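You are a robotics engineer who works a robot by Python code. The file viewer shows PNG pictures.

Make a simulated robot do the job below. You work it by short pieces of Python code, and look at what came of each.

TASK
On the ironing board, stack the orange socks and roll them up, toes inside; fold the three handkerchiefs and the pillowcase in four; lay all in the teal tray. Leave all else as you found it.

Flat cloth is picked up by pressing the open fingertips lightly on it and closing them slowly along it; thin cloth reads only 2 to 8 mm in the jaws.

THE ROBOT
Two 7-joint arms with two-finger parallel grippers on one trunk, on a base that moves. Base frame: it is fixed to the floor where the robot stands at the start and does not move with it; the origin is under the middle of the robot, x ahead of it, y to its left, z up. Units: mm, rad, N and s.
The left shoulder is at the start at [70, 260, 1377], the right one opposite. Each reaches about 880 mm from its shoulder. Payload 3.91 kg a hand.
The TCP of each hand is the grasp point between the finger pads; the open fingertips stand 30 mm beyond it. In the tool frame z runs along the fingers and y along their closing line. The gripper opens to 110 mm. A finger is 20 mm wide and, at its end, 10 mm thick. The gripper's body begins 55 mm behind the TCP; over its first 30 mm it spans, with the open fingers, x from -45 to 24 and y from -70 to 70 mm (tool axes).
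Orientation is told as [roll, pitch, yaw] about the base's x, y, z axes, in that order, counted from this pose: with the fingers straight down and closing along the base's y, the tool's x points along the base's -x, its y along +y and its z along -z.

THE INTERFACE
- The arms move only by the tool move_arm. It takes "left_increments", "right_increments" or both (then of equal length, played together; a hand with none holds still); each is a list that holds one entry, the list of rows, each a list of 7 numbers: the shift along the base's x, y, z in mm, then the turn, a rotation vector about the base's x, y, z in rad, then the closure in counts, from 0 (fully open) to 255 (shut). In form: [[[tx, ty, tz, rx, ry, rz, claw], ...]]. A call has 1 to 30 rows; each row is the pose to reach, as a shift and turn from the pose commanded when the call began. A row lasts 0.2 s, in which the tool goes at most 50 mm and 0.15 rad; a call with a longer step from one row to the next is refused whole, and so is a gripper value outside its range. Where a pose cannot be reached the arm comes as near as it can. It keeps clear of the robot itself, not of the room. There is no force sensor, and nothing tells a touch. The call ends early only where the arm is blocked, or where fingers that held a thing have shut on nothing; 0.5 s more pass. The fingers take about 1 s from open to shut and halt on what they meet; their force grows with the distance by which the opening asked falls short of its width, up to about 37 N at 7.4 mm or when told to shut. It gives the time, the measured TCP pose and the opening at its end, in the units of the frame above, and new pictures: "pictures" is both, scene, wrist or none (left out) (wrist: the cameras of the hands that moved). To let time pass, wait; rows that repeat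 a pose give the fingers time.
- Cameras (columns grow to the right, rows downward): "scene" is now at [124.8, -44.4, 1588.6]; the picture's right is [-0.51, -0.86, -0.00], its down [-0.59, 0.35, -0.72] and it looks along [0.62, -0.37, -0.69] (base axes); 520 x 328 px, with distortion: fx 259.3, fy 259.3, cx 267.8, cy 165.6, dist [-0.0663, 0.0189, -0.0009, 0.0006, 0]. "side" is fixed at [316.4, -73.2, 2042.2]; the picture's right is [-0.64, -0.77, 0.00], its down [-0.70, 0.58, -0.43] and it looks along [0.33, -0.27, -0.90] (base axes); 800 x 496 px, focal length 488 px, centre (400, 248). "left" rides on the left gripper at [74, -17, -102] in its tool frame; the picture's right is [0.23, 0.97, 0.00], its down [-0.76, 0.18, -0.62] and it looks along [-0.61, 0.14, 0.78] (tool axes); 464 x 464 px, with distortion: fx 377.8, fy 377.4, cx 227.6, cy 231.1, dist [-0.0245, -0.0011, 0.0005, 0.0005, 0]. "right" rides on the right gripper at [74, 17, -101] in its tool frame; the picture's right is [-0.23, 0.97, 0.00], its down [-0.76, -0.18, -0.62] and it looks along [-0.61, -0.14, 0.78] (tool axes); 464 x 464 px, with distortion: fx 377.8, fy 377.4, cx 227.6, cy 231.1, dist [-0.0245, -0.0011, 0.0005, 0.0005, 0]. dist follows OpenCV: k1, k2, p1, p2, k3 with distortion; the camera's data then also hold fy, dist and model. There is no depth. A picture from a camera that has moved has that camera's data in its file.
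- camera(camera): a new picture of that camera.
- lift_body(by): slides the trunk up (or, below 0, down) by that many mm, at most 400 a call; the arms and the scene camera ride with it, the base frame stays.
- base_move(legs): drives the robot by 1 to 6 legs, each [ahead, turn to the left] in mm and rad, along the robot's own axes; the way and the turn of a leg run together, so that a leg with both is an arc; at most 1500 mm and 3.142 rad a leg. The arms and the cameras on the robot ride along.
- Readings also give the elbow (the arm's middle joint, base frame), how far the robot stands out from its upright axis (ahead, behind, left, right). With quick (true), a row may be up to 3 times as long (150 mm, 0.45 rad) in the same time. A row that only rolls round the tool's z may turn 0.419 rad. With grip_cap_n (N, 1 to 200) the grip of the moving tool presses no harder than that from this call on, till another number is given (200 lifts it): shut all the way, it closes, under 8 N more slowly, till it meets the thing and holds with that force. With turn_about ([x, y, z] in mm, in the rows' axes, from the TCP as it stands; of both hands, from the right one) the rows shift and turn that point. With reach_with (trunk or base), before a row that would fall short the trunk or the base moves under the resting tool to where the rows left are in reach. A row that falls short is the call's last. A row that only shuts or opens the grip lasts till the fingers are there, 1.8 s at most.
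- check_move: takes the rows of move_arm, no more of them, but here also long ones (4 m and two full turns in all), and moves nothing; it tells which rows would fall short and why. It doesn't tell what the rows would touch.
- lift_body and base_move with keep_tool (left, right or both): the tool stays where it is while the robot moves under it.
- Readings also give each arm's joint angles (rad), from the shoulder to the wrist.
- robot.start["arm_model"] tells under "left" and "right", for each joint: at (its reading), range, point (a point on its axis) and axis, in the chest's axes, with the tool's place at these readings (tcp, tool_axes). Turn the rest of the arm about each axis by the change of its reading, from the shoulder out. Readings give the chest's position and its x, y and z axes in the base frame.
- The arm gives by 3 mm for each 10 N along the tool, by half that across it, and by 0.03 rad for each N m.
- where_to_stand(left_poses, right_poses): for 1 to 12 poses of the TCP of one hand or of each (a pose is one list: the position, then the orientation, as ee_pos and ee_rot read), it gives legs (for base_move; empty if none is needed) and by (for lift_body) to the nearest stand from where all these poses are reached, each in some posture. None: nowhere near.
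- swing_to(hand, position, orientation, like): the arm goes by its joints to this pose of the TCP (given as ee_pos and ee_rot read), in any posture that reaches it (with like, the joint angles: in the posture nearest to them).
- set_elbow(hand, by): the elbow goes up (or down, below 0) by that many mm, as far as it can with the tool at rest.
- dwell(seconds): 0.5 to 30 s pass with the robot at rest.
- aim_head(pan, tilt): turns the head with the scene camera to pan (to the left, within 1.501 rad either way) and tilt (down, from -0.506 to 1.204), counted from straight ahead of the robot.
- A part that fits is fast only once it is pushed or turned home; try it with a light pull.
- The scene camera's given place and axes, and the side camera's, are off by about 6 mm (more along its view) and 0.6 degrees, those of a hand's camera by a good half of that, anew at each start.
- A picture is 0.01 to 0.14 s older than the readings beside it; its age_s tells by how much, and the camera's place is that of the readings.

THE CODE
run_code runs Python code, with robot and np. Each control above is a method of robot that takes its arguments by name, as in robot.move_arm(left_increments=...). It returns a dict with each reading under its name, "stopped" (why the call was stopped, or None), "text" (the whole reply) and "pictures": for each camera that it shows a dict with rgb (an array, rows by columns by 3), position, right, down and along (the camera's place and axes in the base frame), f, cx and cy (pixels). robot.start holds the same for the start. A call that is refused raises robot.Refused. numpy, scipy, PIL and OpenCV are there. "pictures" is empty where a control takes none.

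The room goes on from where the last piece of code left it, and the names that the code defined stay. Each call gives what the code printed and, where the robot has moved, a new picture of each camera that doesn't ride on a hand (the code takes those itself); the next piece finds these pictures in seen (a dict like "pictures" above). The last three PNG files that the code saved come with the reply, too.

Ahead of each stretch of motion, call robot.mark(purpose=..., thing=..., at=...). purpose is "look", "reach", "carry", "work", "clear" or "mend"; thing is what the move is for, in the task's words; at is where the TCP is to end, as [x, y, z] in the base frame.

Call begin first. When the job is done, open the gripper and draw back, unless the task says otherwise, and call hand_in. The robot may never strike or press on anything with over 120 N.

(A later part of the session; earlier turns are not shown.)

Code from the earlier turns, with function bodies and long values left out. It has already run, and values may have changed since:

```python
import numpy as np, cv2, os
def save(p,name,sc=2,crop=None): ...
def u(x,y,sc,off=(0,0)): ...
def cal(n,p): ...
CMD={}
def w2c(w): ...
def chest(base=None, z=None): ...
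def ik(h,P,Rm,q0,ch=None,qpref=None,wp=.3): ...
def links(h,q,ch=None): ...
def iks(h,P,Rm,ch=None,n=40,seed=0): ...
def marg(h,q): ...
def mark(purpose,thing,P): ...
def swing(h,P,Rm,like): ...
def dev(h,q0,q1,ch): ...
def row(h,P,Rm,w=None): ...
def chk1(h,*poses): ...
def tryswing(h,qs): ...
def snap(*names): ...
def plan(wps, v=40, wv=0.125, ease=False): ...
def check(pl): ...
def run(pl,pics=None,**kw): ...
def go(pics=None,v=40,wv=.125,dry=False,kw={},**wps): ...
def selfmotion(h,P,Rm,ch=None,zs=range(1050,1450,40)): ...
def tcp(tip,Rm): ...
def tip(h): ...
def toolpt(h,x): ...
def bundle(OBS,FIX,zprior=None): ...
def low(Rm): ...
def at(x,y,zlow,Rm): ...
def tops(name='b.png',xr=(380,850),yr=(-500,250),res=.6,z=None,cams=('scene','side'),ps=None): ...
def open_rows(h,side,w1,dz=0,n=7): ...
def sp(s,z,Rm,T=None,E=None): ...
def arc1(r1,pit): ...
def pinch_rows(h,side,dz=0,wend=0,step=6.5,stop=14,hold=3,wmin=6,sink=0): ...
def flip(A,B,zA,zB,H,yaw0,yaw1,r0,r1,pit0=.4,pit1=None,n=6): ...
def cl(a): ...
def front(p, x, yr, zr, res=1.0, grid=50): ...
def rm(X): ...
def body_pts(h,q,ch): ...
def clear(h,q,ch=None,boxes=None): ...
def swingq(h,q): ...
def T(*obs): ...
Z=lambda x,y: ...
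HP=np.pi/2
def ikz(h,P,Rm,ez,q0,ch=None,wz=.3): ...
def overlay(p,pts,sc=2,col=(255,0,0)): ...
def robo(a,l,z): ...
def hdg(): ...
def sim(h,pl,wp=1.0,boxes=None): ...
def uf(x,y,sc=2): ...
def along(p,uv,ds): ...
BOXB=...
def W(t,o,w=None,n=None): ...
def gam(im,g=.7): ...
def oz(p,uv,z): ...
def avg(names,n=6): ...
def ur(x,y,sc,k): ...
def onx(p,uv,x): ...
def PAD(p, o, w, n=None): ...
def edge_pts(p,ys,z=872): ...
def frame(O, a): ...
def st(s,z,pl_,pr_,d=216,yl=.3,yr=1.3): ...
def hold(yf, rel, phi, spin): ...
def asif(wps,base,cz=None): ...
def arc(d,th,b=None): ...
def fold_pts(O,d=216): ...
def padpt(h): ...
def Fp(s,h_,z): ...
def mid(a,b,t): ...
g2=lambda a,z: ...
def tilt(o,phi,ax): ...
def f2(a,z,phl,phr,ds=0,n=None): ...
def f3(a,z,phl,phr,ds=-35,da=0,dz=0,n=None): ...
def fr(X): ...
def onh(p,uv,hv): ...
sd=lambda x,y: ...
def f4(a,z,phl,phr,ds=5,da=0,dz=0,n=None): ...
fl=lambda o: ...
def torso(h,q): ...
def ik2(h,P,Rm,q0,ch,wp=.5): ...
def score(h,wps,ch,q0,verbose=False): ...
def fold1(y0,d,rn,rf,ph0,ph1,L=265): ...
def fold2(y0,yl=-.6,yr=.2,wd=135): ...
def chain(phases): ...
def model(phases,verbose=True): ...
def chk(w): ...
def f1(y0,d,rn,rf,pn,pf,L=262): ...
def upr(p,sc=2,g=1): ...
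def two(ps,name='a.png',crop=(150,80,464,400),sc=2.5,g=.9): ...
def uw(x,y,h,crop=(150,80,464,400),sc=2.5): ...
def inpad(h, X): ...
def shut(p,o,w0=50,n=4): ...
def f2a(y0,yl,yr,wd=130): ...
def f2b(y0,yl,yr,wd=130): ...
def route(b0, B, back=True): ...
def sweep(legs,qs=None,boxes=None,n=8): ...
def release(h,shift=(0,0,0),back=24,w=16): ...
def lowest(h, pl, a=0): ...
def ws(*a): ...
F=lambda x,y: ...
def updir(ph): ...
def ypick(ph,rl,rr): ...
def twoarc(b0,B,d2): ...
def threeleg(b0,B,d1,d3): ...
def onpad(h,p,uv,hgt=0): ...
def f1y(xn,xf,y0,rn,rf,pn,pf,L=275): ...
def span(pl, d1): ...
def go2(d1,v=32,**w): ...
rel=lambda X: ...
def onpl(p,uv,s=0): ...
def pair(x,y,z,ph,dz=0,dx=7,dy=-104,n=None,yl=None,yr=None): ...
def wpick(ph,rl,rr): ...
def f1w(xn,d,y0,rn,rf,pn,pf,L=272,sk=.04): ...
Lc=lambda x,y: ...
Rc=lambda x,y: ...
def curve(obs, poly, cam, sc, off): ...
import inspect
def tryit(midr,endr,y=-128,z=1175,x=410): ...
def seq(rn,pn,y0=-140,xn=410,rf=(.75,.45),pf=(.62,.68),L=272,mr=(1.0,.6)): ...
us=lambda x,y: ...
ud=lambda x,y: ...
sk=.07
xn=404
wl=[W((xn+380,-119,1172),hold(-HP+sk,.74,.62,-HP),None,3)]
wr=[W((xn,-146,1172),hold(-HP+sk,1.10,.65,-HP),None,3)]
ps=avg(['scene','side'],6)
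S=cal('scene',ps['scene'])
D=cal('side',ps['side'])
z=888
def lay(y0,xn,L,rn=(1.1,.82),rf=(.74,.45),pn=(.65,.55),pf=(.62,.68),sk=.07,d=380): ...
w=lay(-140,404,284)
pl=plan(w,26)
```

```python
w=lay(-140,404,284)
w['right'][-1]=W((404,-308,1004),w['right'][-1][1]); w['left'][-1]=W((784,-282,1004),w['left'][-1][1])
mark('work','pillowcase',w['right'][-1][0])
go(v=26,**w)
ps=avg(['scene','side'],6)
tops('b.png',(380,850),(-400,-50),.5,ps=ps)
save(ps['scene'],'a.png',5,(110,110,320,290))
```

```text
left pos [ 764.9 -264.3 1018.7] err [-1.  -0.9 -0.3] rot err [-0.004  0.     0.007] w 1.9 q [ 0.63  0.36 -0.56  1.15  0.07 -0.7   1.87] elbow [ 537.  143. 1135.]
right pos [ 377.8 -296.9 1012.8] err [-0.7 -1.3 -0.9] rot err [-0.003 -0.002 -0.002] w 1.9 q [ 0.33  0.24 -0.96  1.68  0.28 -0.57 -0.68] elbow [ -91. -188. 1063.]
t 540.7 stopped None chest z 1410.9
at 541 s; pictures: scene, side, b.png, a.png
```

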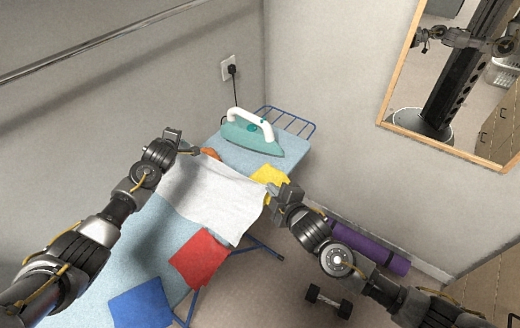

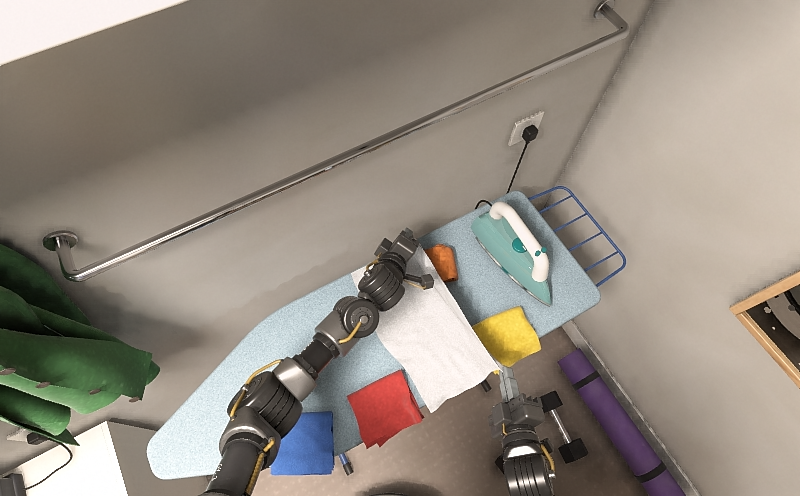

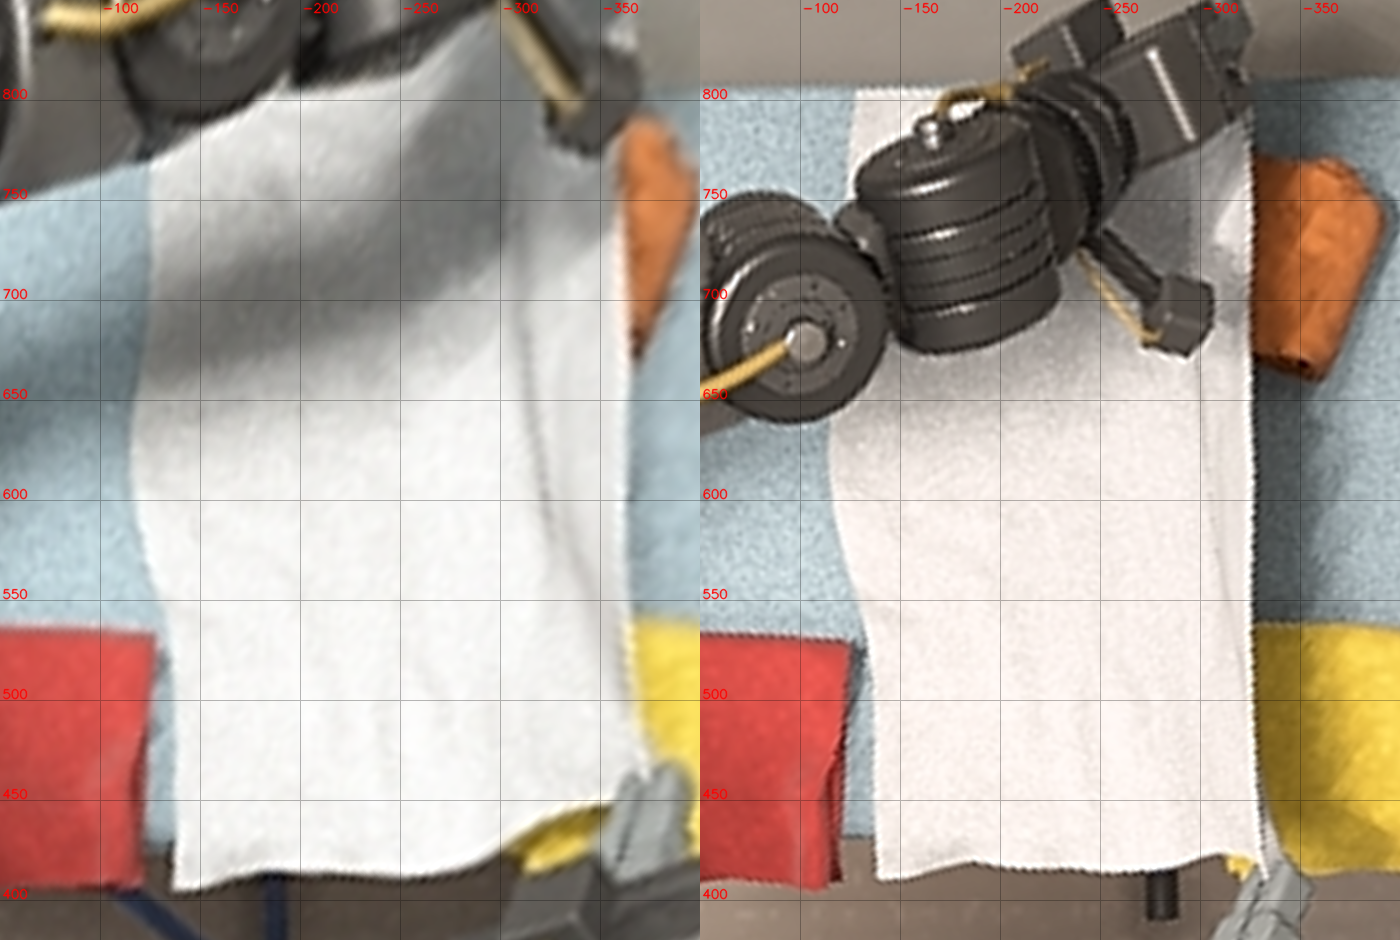

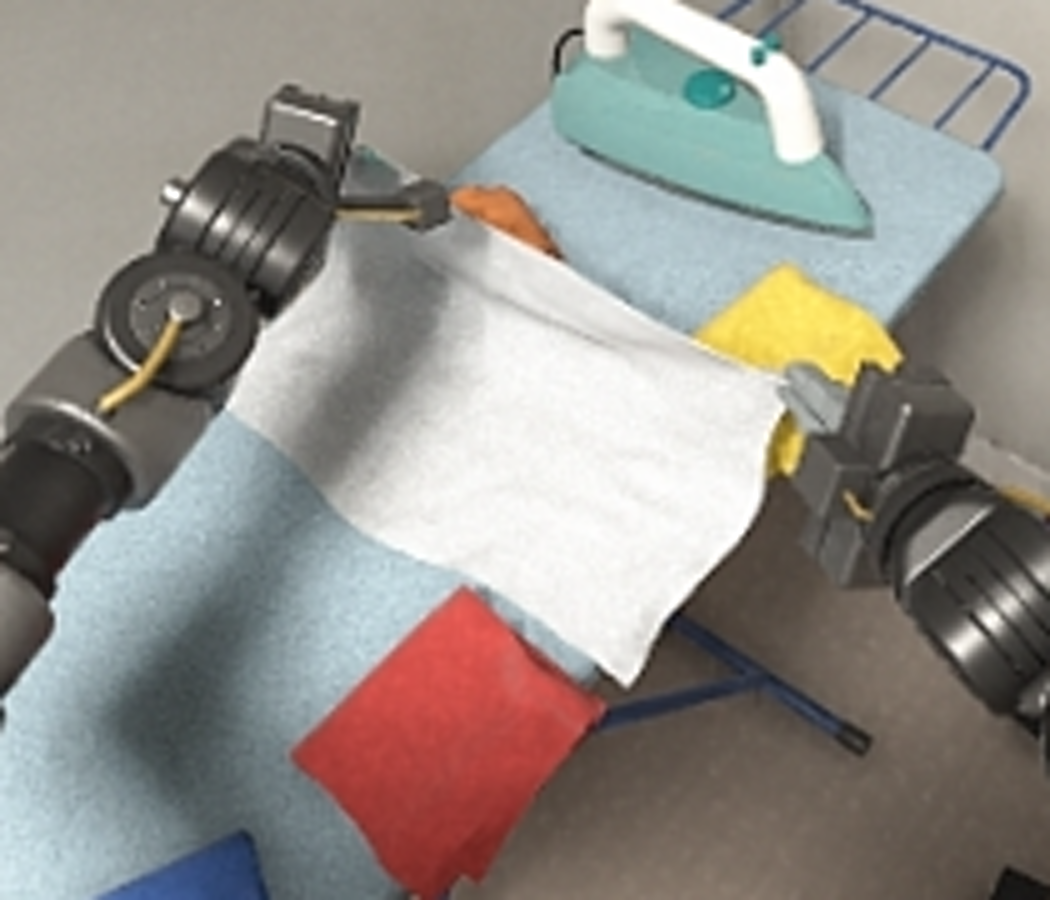

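```python
def bodypts(h,P,o):
    g=np.linspace(0,1,6)
    pts=[(-45+69*a,-70+140*b,z) for a in g for b in g for z in (-55,-85)]+[(x,y+(17 if h=='right' else -17),z) for x in (65,100) for y in (-18,18) for z in (-85,-125)]
    return np.array(pts,float)@o.T+P
def gap(h,pl,lo,hi): return [int(np.linalg.norm((B:=bodypts(h,P,o))-np.clip(B,lo,hi),axis=1).min()) for P,o,_ in pl[h]]
RED=((403,-126,865),(535,26,893))
def back(seqs,sk=.03,d=381):
    out={'left':[],'right':[]}
    for (x,s,z),t in seqs:
        f=lambda a:a[0]+(a[1]-a[0])*t
        k=.07+(sk-.07)*min(1,(t-.5)*3)
        out['right'].append(W((x,-138-s,z),hold(-HP+k,f((1.1,.82)),f((.65,.55)),-HP))); out['left'].append(W((x+d,-138-s+k*d,z),hold(-HP+k,f((.74,.45)),f((.62,.68)),-HP)))
    return out
w=back((((407,140,992),.6),((411,80,958),.8),((413,40,915),1)))
pl=plan(w,24); print(len(pl['left']),check(pl))
for h in pl: sim(h,pl,boxes=BOXB); print(lowest(h,pl))
print(gap('right',pl,*RED))
w2=back((((407,140,992),.6),((411,80,958),.8),((413,40,915),1),((413,20,895),1))); pl2=plan(w2,24); print(check(pl2),lowest('left',pl2)[-1],gap('right',pl2,*RED)[-1])
ps=snap('left','right'); two(ps,'c.png',(0,0,464,464),1.6)
```

```text
8 every row is in reach
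left model end q [ 0.37  0.49 -0.27  1.19 -0.27 -0.43  1.84] err 0.0 clear {'board': 3, 'iron': 170, 'rail': 226, 'wall': 63, 'coat': 83, 'side': 613, 'plug': 342} elbow [ 532.  239. 1106.]
[978, 972, 964, 953, 941, 929, 916, 902]
right model end q [ 0.18 -0.04 -1.27  1.38  0.86 -0.43 -0.96] err 0.0 clear {'board': 13, 'iron': 166, 'rail': 492, 'wall': 446, 'coat': 502, 'side': 589, 'plug': 516} elbow [ -37.  -74. 1042.]
[None, None, None, None, None, None, None, None]
[123, 108, 91, 76, 62, 50, 37, 26]
every row is in reach 882 24
at 541 s; pictures: scene, side, c.png
```

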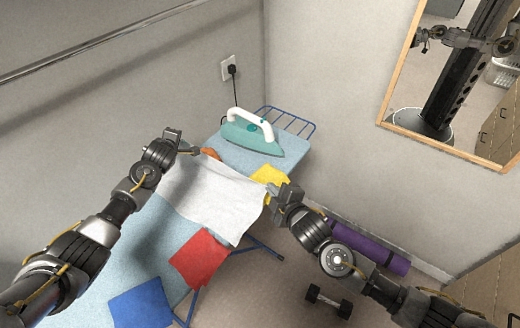

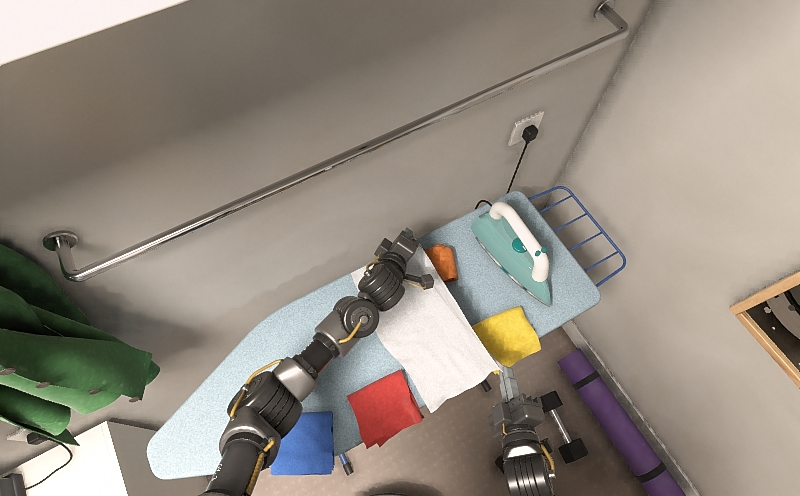

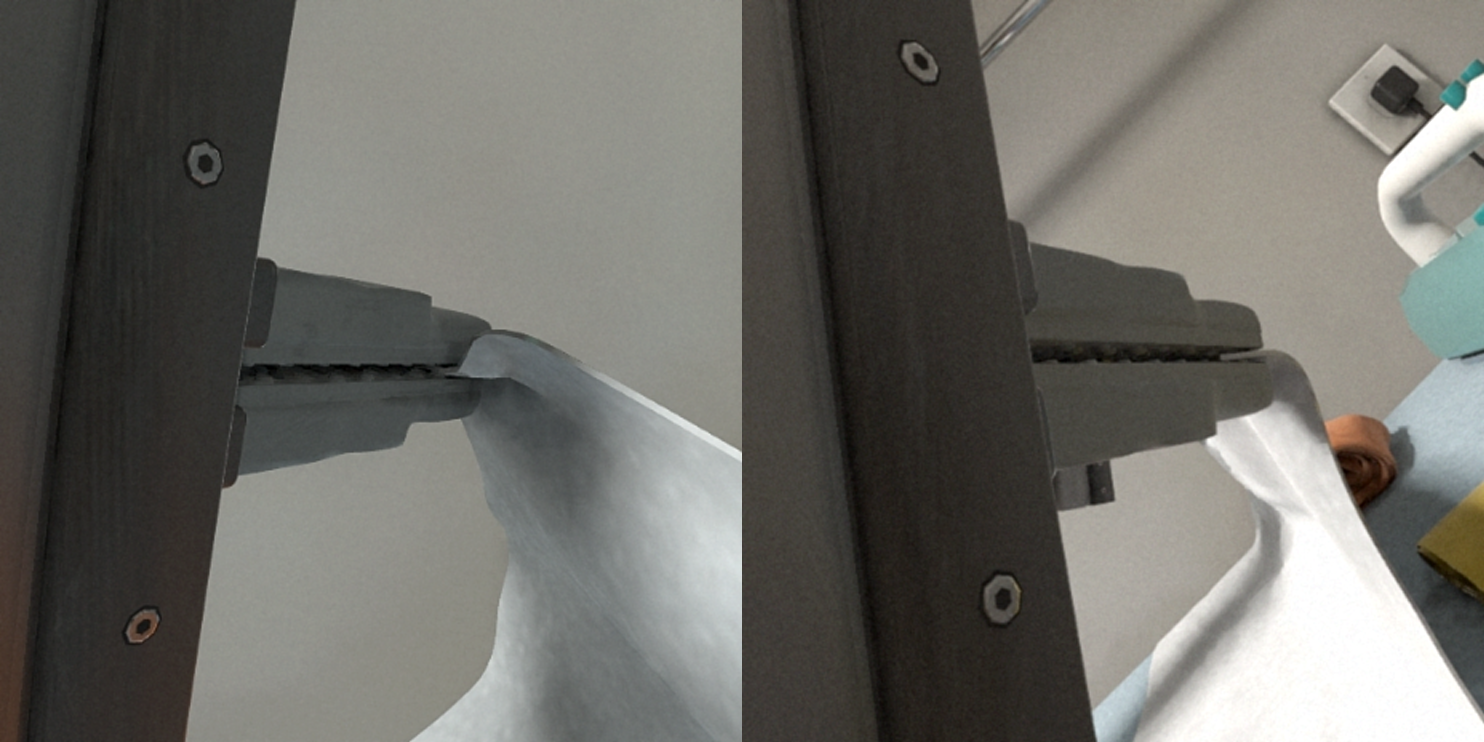

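```python
def back(seqs,sk=.03,d=381):
    out={'left':[],'right':[]}
    for (x,s,z),t in seqs:
        f=lambda a:a[0]+(a[1]-a[0])*t
        k=.07+(sk-.07)*min(1,(t-.5)*3)
        out['right'].append(W((x,-138-s,z),hold(-HP+k,f((1.1,.78)),f((.65,.55)),-HP))); out['left'].append(W((x+d,-138-s+k*d,z),hold(-HP+k,f((.8,.36)),f((.55,.76)),-HP)))
    return out
w=back((((408,140,992),.6),((413,80,958),.8),((416,42,916),1)))
pl=plan(w,24); print(check(pl),lowest('left',pl)[-1]); sim('left',pl,boxes=BOXB)
mark('work','pillowcase',w['right'][-1][0])
go(v=24,**w)
ps=avg(['scene','side','left','right'],6)
tops('b.png',(380,850),(-400,-50),.5,ps=ps)
two(ps,'c.png',(0,0,464,464),1.6)
```

```text
every row is in reach 914
left model end q [ 0.44  0.49 -0.22  1.12 -0.47 -0.48  1.85] err 0.0 clear {'board': 6, 'iron': 169, 'rail': 221, 'wall': 60, 'coat': 83, 'side': 612, 'plug': 342} elbow [ 546.  225. 1119.]
left pos [ 785.7 -149.3  935.9] err [-0.1 -0.7  0.6] rot err [-0.001 -0.001 -0.001] w 1.9 q [ 0.47  0.56 -0.38  1.13 -0.43 -0.44  1.98] elbow [ 563.  232. 1133.]
right pos [ 393.  -162.9  926.8] err [-1.4 -0.4 -0.3] rot err [-0.003  0.    -0.002] w 1.9 q [ 0.12 -0.1  -1.15  1.37  0.84 -0.39 -1.07] elbow [ -31.  -46. 1041.]
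t 543.3 stopped None chest z 1410.8
at 544 s; pictures: scene, side, b.png, c.png
```

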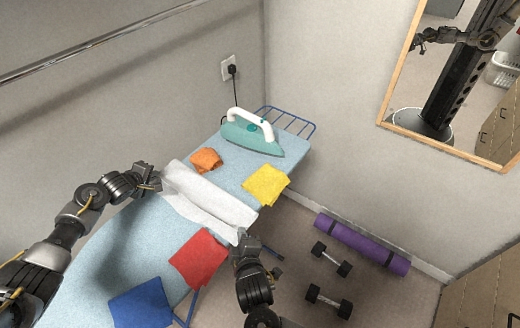

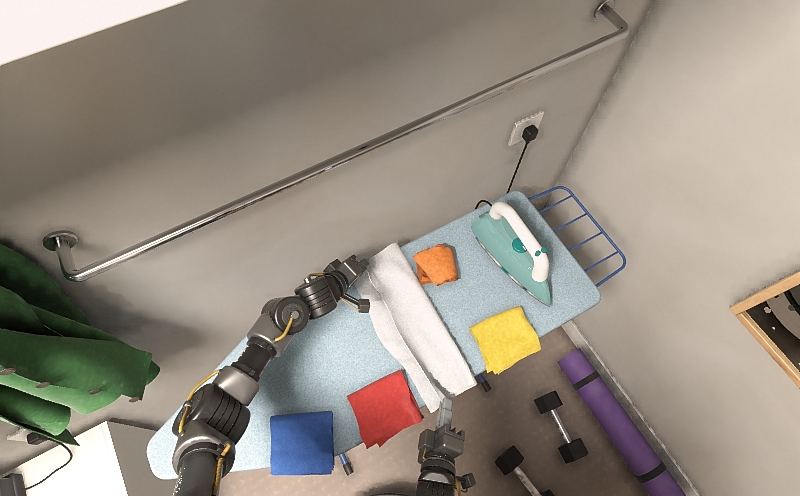

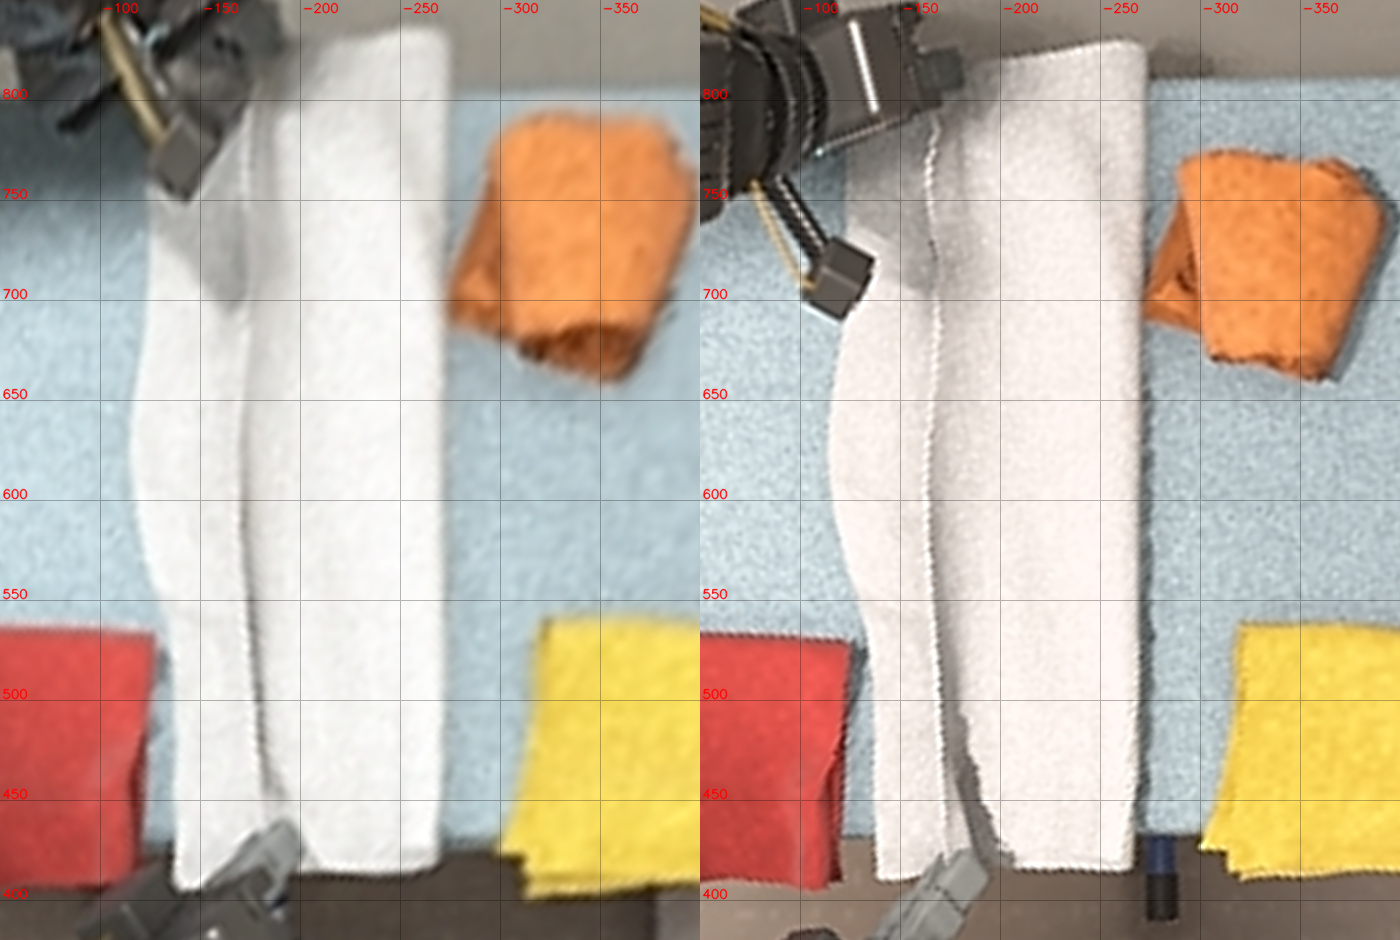

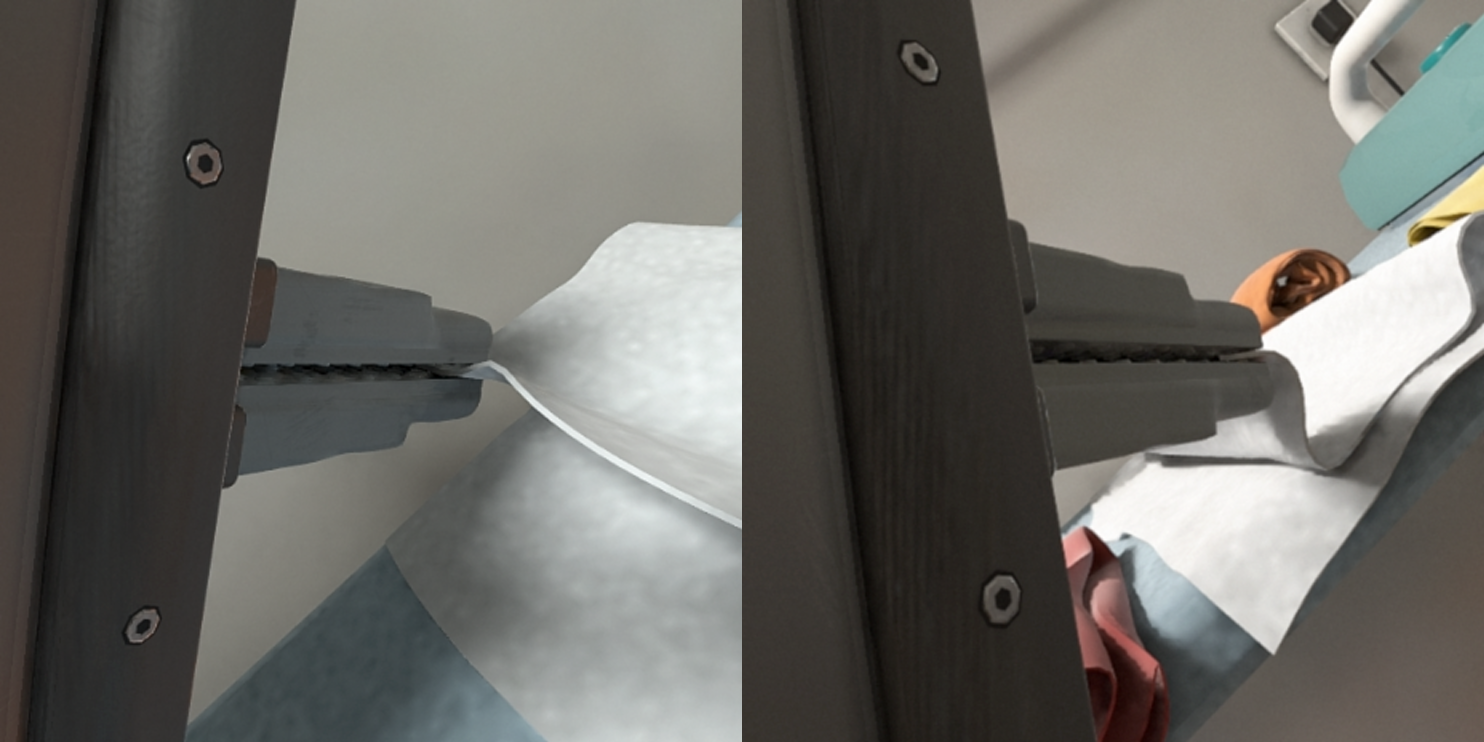

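```python
wl=[W((797,-146,897),hold(-HP+.03,.32,.76,-HP),None,3)]
wr=[W((416,-156,895),hold(-HP+.03,.76,.52,-HP),None,3)]
pl=plan({'left':wl,'right':wr}); print(lowest('left',pl),gap('right',pl,*RED)); sim('left',pl,boxes=BOXB)
mark('work','pillowcase',wr[0][0])
go(left=wl,right=wr)
ps=avg(['scene','side','left','right'],6)
tops('b.png',(380,850),(-400,-50),.5,ps=ps)
two(ps,'c.png',(0,0,464,464),1.6)
```

```text
[908, 902, 896] [17, 16, 16]
left model end q [ 0.42  0.56 -0.29  1.09 -0.49 -0.37  1.92] err 0.0 clear {'board': -10, 'iron': 276, 'rail': 240, 'wall': 56, 'coat': 61, 'side': 719, 'plug': 461} elbow [ 557.  243. 1126.]
left pos [ 786.9 -125.6  916.3] err [-0.   0.1 -0.3] rot err [-0.001 -0.002 -0.   ] w 1.9 q [ 0.44  0.58 -0.37  1.09 -0.46 -0.35  1.97] elbow [ 563.  247. 1132.]
right pos [ 394.3 -137.9  906. ] err [-0.5 -0.2  0.2] rot err [ 0.002  0.005 -0.005] w 1.9 q [ 0.21 -0.12 -1.4   1.21  1.02 -0.44 -0.9 ] elbow [  -9.  -61. 1048.]
t 545.4 stopped None chest z 1411.0
at 545 s; pictures: scene, side, b.png, c.png
```

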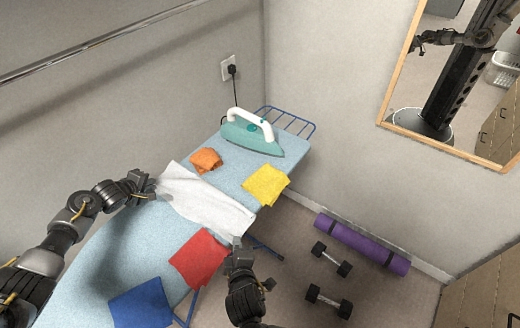

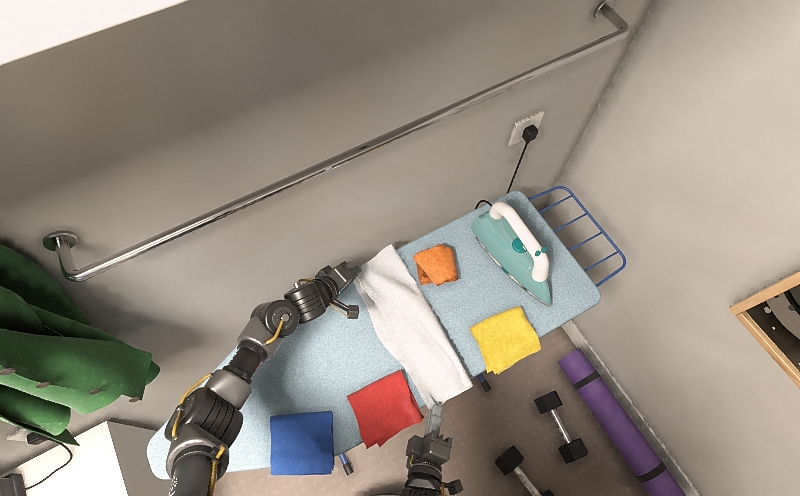

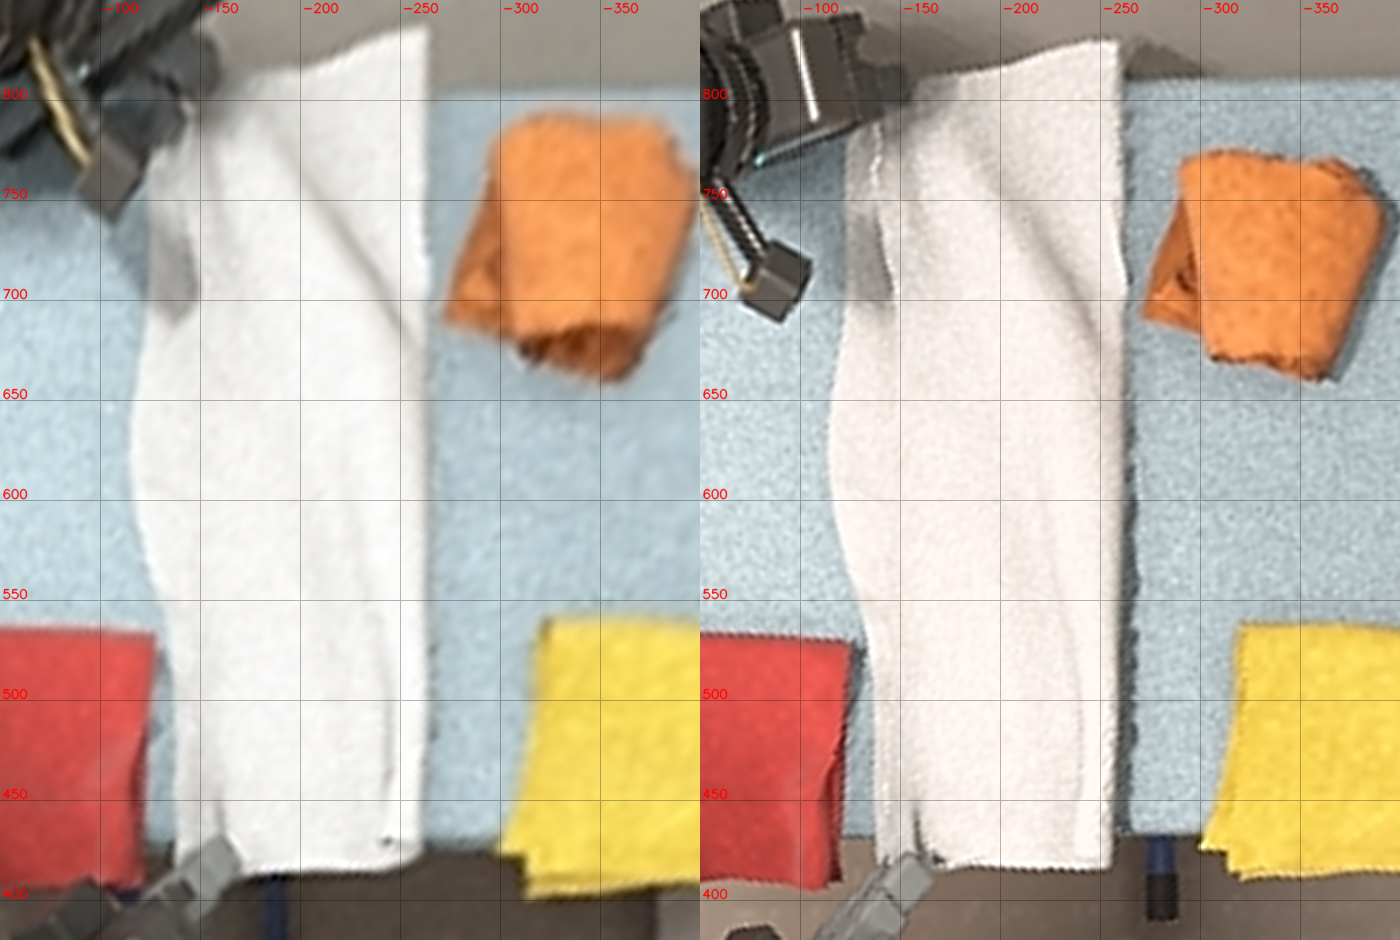

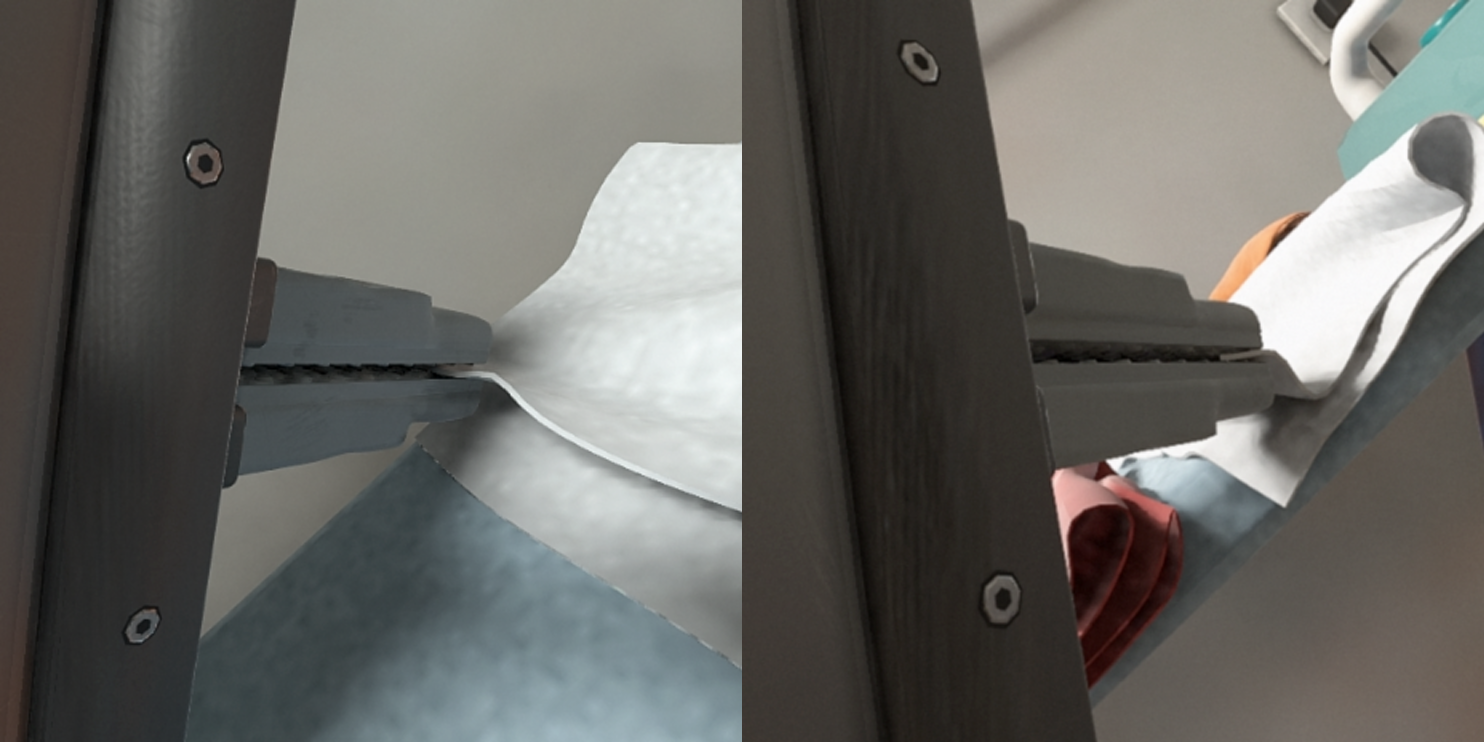

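```python
wl,pL=release('left',(0,3,0)); wr,pR=release('right',(0,1,0))
pl=plan({'left':wl,'right':wr}); print(check(pl),lowest('left',pl),gap('right',pl,*RED))
mark('clear','pillowcase',wr[-1][0])
go(left=wl,right=wr)
ps=avg(['scene','side','left','right'],6)
tops('b.png',(380,850),(-400,-50),.5,ps=ps)
two(ps,'c.png',(0,0,464,464),1.6)
```

```text
every row is in reach [896, 899, 901, 901, 901] [16, 16, 16, 21, 34]
left pos [ 776.5 -106.9  921.4] err [ 0.  -0.9 -0.3] rot err [ 0.001 -0.001  0.002] w 16.3 q [ 0.37  0.63 -0.36  1.22 -0.46 -0.38  2.04] elbow [ 563.  274. 1131.]
right pos [ 376.6 -125.4  911.8] err [-0.1 -0.8 -0.1] rot err [ 0.001  0.005 -0.005] w 15.9 q [ 0.19 -0.09 -1.45  1.29  1.1  -0.46 -0.95] elbow [ -24.  -60. 1043.]
t 547.1 stopped None chest z 1410.3
at 547 s; pictures: scene, side, b.png, c.png
```

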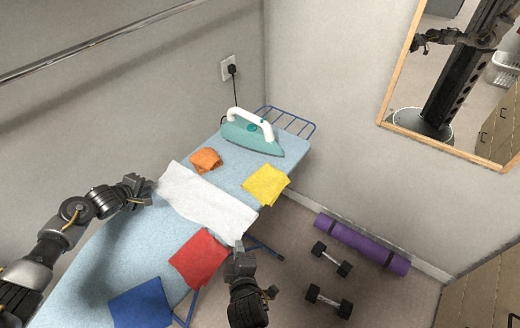

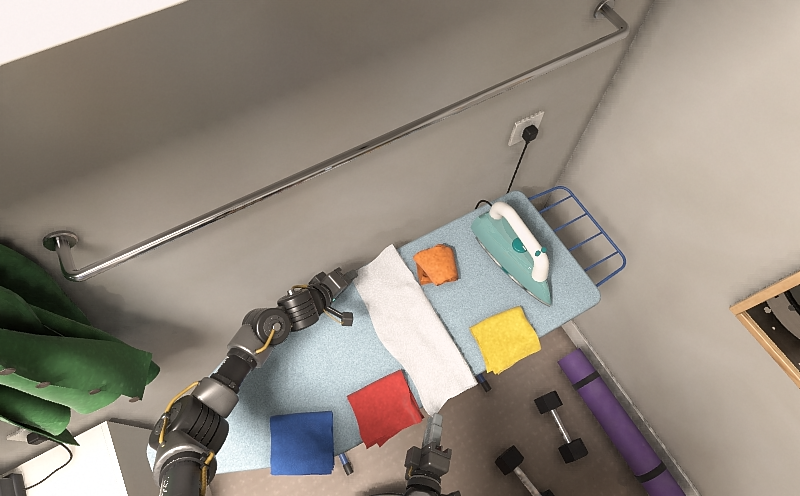

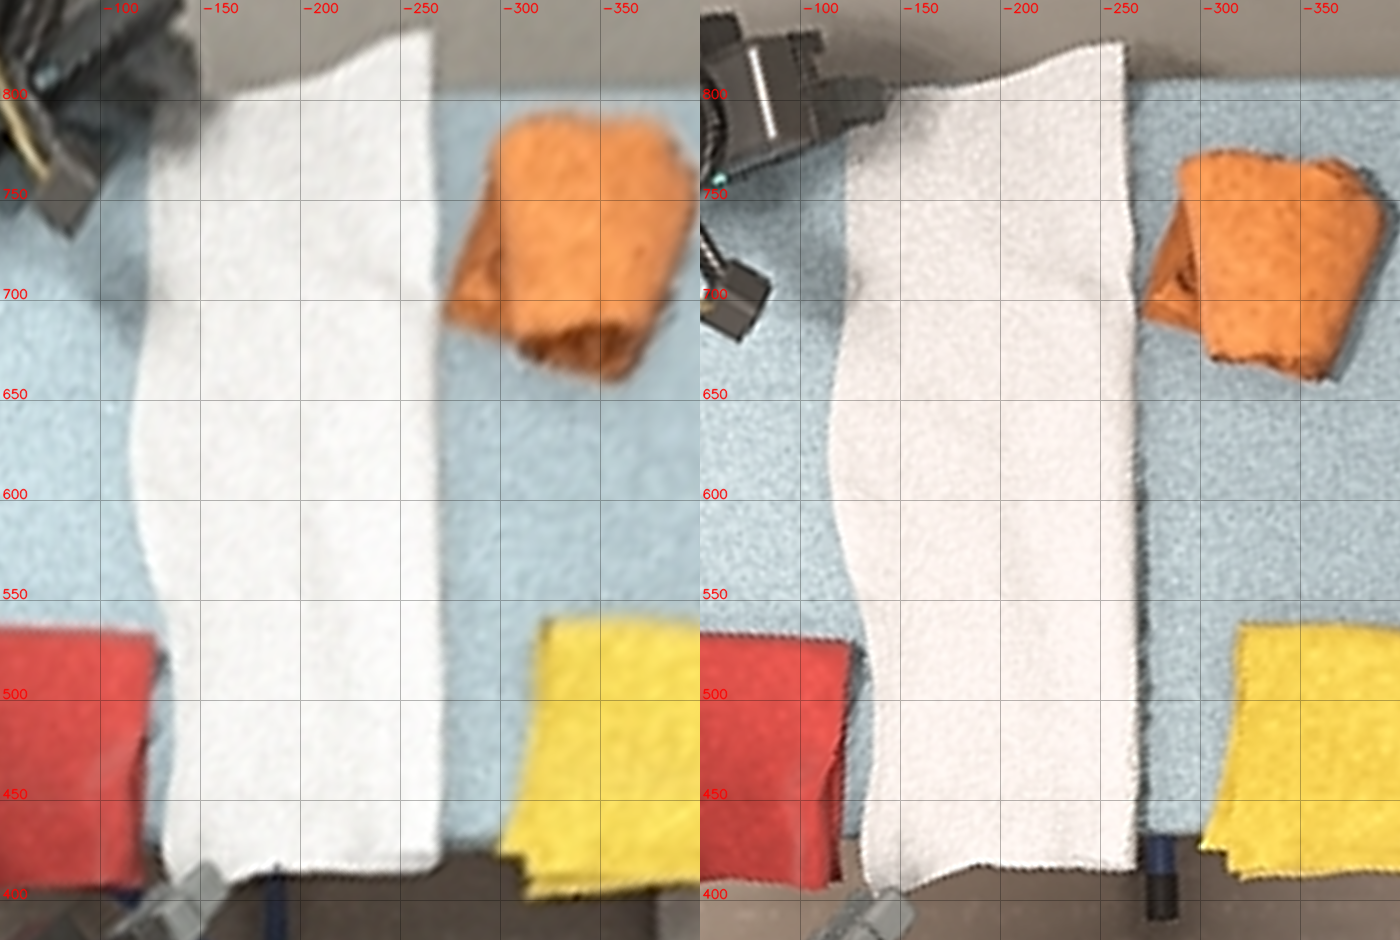

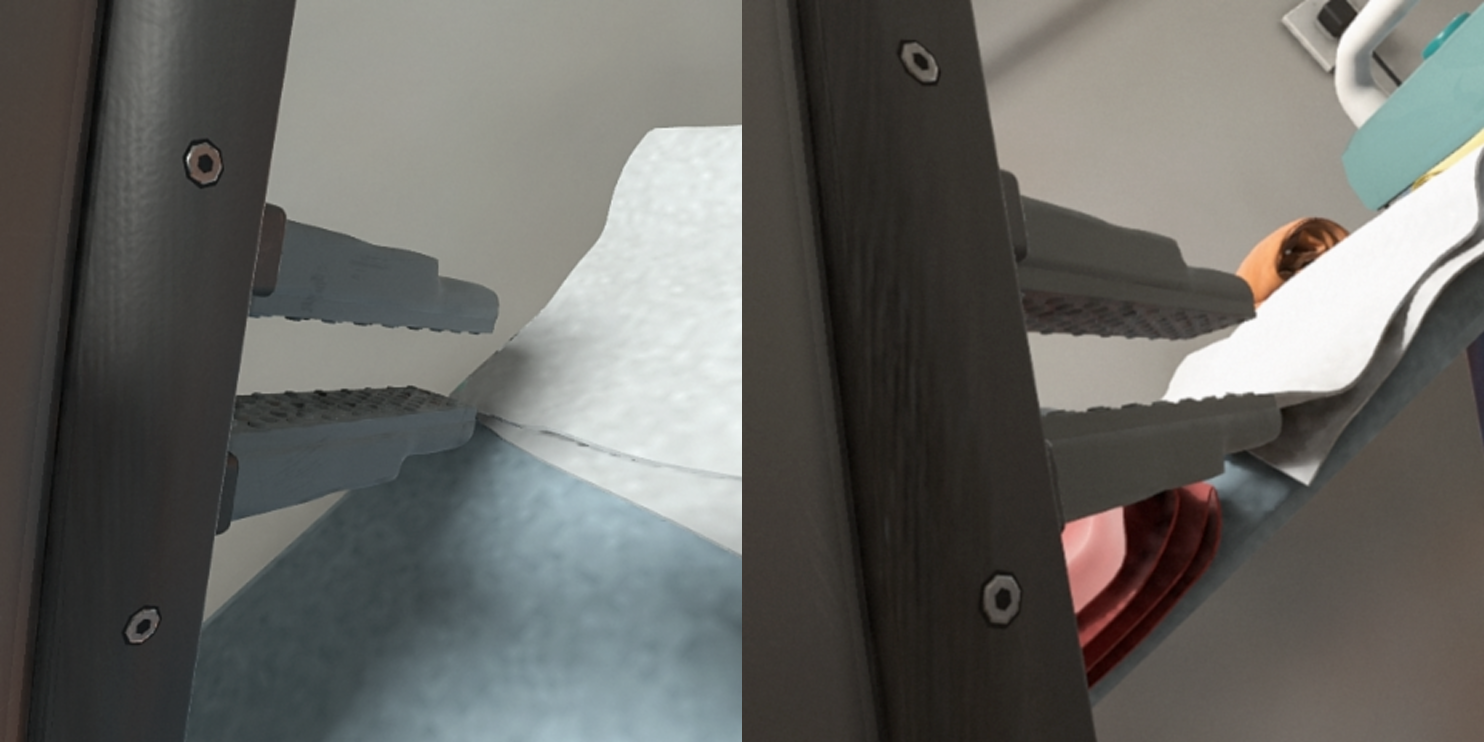

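```python
def approach(yl,yr):
    oL=hold(0,yl,0,-HP); oR=hold(0,yr,.1,-HP); Pl,ol=CMD['left']; Pr,orr=CMD['right']; pR=padpt('right'); pL=padpt('left')
    wl=[PAD(pL+[-25,22,50],ol,24), W((600,-110,1010),mid(ol,oL,.5),36), W((420,-130,1005),mid(ol,oL,.9),40), PAD((382,-136,940),oL,40), PAD((382,-136,866),oL,40)]
    wr=[PAD(pR-22*fl(orr)+[0,0,-4],orr,24), PAD((372,-190,880),mid(orr,oR,.5),40), PAD((385,-250,866),oR,50), PAD((392,-251,864),oR,50), PAD((395,-251,864),oR,50)]
    return {'left':wl,'right':wr},oL,oR
for yl,yr in ((-.7,-.1),(-.76,-.1),(-.82,-.1),(-.76,0),(-.82,-.2)):
    w,oL,oR=approach(yl,yr)
    w['left']+= [PAD((424.5,-157,866),oL,40)]; w['right']+=[PAD((431,-255,866),oR,50)]
    pl=plan(w,42); print(yl,yr,len(pl['left']),check(pl)[:200])
```

```text
-0.7 -0.1 18 left hand would fall short: row 16 (row 16: the arm would meet the robot's body; short by 20.0 mm and 0.0 rad; the last pose is in reach with the trunk moved by -200.0 mm; with reach_with the robot lo
-0.76 -0.1 18 every row is in reach
-0.82 -0.1 18 every row is in reach
-0.76 0 18 every row is in reach
-0.82 -0.2 18 every row is in reach
at 547 s; pictures: scene, side
```

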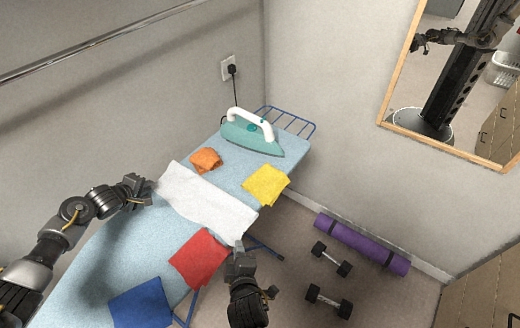

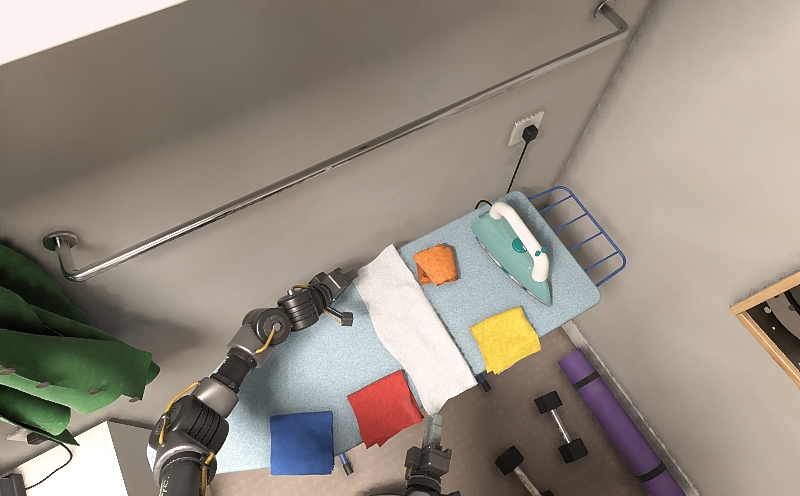

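```python
w,oL,oR=approach(-.79,-.1)
pl=plan(w,42); print(check(pl)); 
qs=sim('left',pl,boxes={**BOXB,'red':RED,'blue':((400,50,870),(580,230,895))}); print(lowest('left',pl)); print(gap('left',pl,*RED)); print(gap('right',pl,*RED))
print([links('left',q)[1].round() for q in qs[::3]])
for ph in (.1,.3,.5):
  for yl in (-.95,-1.1):
    YL,YR=-.76,-.1
    w2=ws(pair(424.5,-157,883,0,dy=-98),pair(480,-165,1050,.2,dy=-98,yl=-.8),pair(440,-165,1220,ph,dy=-98,yl=yl+.05),pair(390,-165,1240,ph,dy=-98,yl=yl),pair(457,-165,1237,ph,dy=-98,yl=yl+.05),pair(640,-165,1045,.45,dy=-98,yl=-.8),pair(430,-165,893,.1,dy=-98))
    w3={h:[w[h][2],w[h][4]]+w2[h] for h in w}
    print(ph,yl,check(plan(w3,60,.2))[:220])
```

```text
every row is in reach
left model end q [-0.2  -0.15 -0.7   1.2   0.94  0.46  1.76] err 0.0 clear {'board': 23, 'iron': 324, 'rail': 204, 'wall': 76, 'coat': 25, 'side': 765, 'plug': 504, 'red': 15, 'blue': 86} elbow [ 216.  260. 1042.]
[932, 954, 962, 968, 972, 973, 970, 965, 960, 960, 952, None, None, None, None, None]
[142, 148, 142, 136, 109, 87, 77, 72, 67, 61, 57, 50, 45, 48, 48, 48]
[44, 51, 61, 69, 77, 84, 89, 92, 98, 106, 114, 119, 116, 113, 112, 111]
[array([ 563.,  298., 1132.]), array([ 502.,  337., 1093.]), array([ 364.,  345., 1044.]), array([ 259.,  337., 1041.]), array([ 223.,  311., 1043.]), array([ 216.,  260., 1042.])]
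0.1 -0.95 left hand would fall short: row 18, 19 (row 18: the arm would meet the robot's body; short by 8.0 mm and 0.0 rad; the last pose is in reach with the trunk moved by -200.0 mm; with reach_with the robot looks for a place f
0.1 -1.1 left hand would fall short: row 19 (row 19: the arm would meet the robot's body; short by 7.0 mm and 0.0 rad; the last pose is in reach with the trunk moved by -200.0 mm; with reach_with the robot looks for a place from 
0.3 -0.95 left hand would fall short: row 18, 19, 20, 21 (row 18: the arm would meet the robot's body; short by 50.0 mm and 0.035 rad; the last pose is in reach with the trunk moved by -200.0 mm; with reach_with the robot looks fo
0.3 -1.1 left hand would fall short: row 18, 19, 20 (row 18: the arm would meet the robot's body; short by 26.0 mm and 0.035 rad; the last pose is in reach with the trunk moved by -200.0 mm; with reach_with the robot looks for a 
0.5 -0.95 left hand would fall short: row 17, 18, 19, 20, 21 (row 17: the arm would meet the robot's body; short by 22.0 mm and 0.035 rad; the last pose is in reach with the trunk moved by -200.0 mm; with reach_with the robot look
0.5 -1.1 left hand would fall short: row 18, 19, 20, 21 (row 18: the arm would meet the robot's body; short by 50.0 mm and 0.105 rad; the last pose is in reach with the trunk moved by -200.0 mm; with reach_with the robot looks fo
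at 547 s; pictures: scene, side
```

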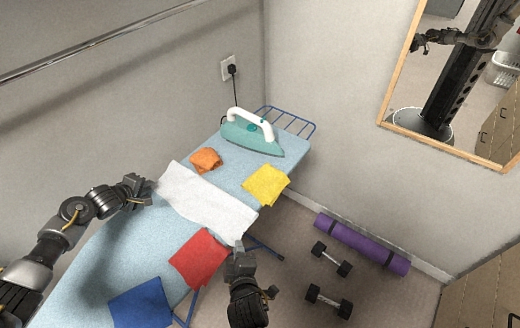

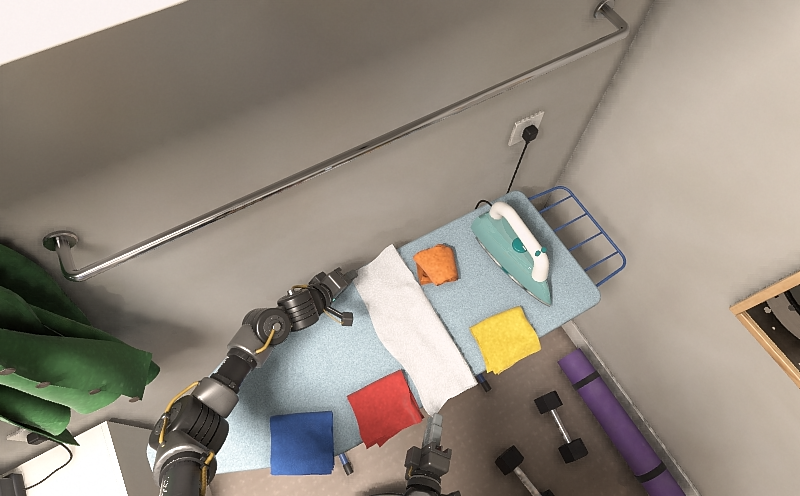

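```python
def approach(yl,yr):
    oL=hold(0,yl,0,-HP); oR=hold(0,yr,.1,-HP); Pl,ol=CMD['left']; Pr,orr=CMD['right']; pR=padpt('right'); pL=padpt('left')
    wl=[PAD(pL+[-22,2,48],ol,24), W((610,-175,1010),mid(ol,oL,.45),36), W((425,-150,1005),mid(ol,oL,.9),40), PAD((382,-136,940),oL,40), PAD((382,-136,866),oL,40)]
    wr=[PAD(pR-22*fl(orr)+[0,0,-4],orr,24), PAD((372,-215,875),mid(orr,oR,.7),44), PAD((385,-250,866),oR,50), PAD((392,-251,864),oR,50), PAD((395,-251,864),oR,50)]
    return {'left':wl,'right':wr},oL,oR
w,oL,oR=approach(-.79,-.1)
pl=plan(w,42); print(check(pl)); 
qs=sim('left',pl,boxes={**BOXB,'red':RED,'blue':((400,50,870),(580,230,895))}); print([links('left',q)[1].round() for q in qs[::2]])
for ph,yl,x,y,z in ((0,-.95,400,-172,1272),(0,-1.05,400,-172,1272),(-.15,-.95,400,-172,1272),(0,-.95,385,-178,1245),(-.15,-.95,385,-175,1245),(-.15,-.85,385,-175,1245),(.1,-1.0,400,-180,1272)):
    w2=ws(pair(424.5,-157,883,0,dy=-98),pair(480,-165,1050,.1,dy=-98,yl=-.8),pair(445,y,1220,ph,dy=-98,yl=yl+.05),pair(x,y,z,ph,dy=-98,yl=yl),pair(457,-165,1237,max(ph,0),dy=-98,yl=yl+.05),pair(640,-165,1045,.45,dy=-98,yl=-.8),pair(430,-165,893,.1,dy=-98))
    w3={h:[w[h][2],w[h][4]]+w2[h] for h in w}
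    print(ph,yl,x,y,z,check(plan(w3,60,.2))[:130])
```

```text
every row is in reach
left model end q [-0.19 -0.14 -0.71  1.19  0.96  0.45  1.77] err 0.0 clear {'board': 21, 'iron': 271, 'rail': 206, 'wall': 74, 'coat': 30, 'side': 714, 'plug': 473, 'red': 15, 'blue': 93} elbow [ 218.  260. 1041.]
[array([ 563.,  285., 1131.]), array([ 539.,  299., 1112.]), array([ 480.,  296., 1074.]), array([ 403.,  287., 1044.]), array([ 325.,  291., 1032.]), array([ 270.,  301., 1034.]), array([ 235.,  302., 1039.]), array([ 223.,  282., 1041.])]
0 -0.95 400 -172 1272 left hand would fall short: row 18 (row 18: the arm would meet the robot's body; short by 33.0 mm and 0.017 rad; the last pose is 
0 -1.05 400 -172 1272 left hand would fall short: row 18, 19 (row 18: the arm would meet the robot's body; short by 20.0 mm and 0.017 rad; the last pose
-0.15 -0.95 400 -172 1272 every row is in reach
0 -0.95 385 -178 1245 every row is in reach
-0.15 -0.95 385 -175 1245 every row is in reach
-0.15 -0.85 385 -175 1245 every row is in reach
0.1 -1.0 400 -180 1272 left hand would fall short: row 18, 19 (row 18: the arm would meet the robot's body; short by 45.0 mm and 0.017 rad; the last pose
at 547 s; pictures: scene, side
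```

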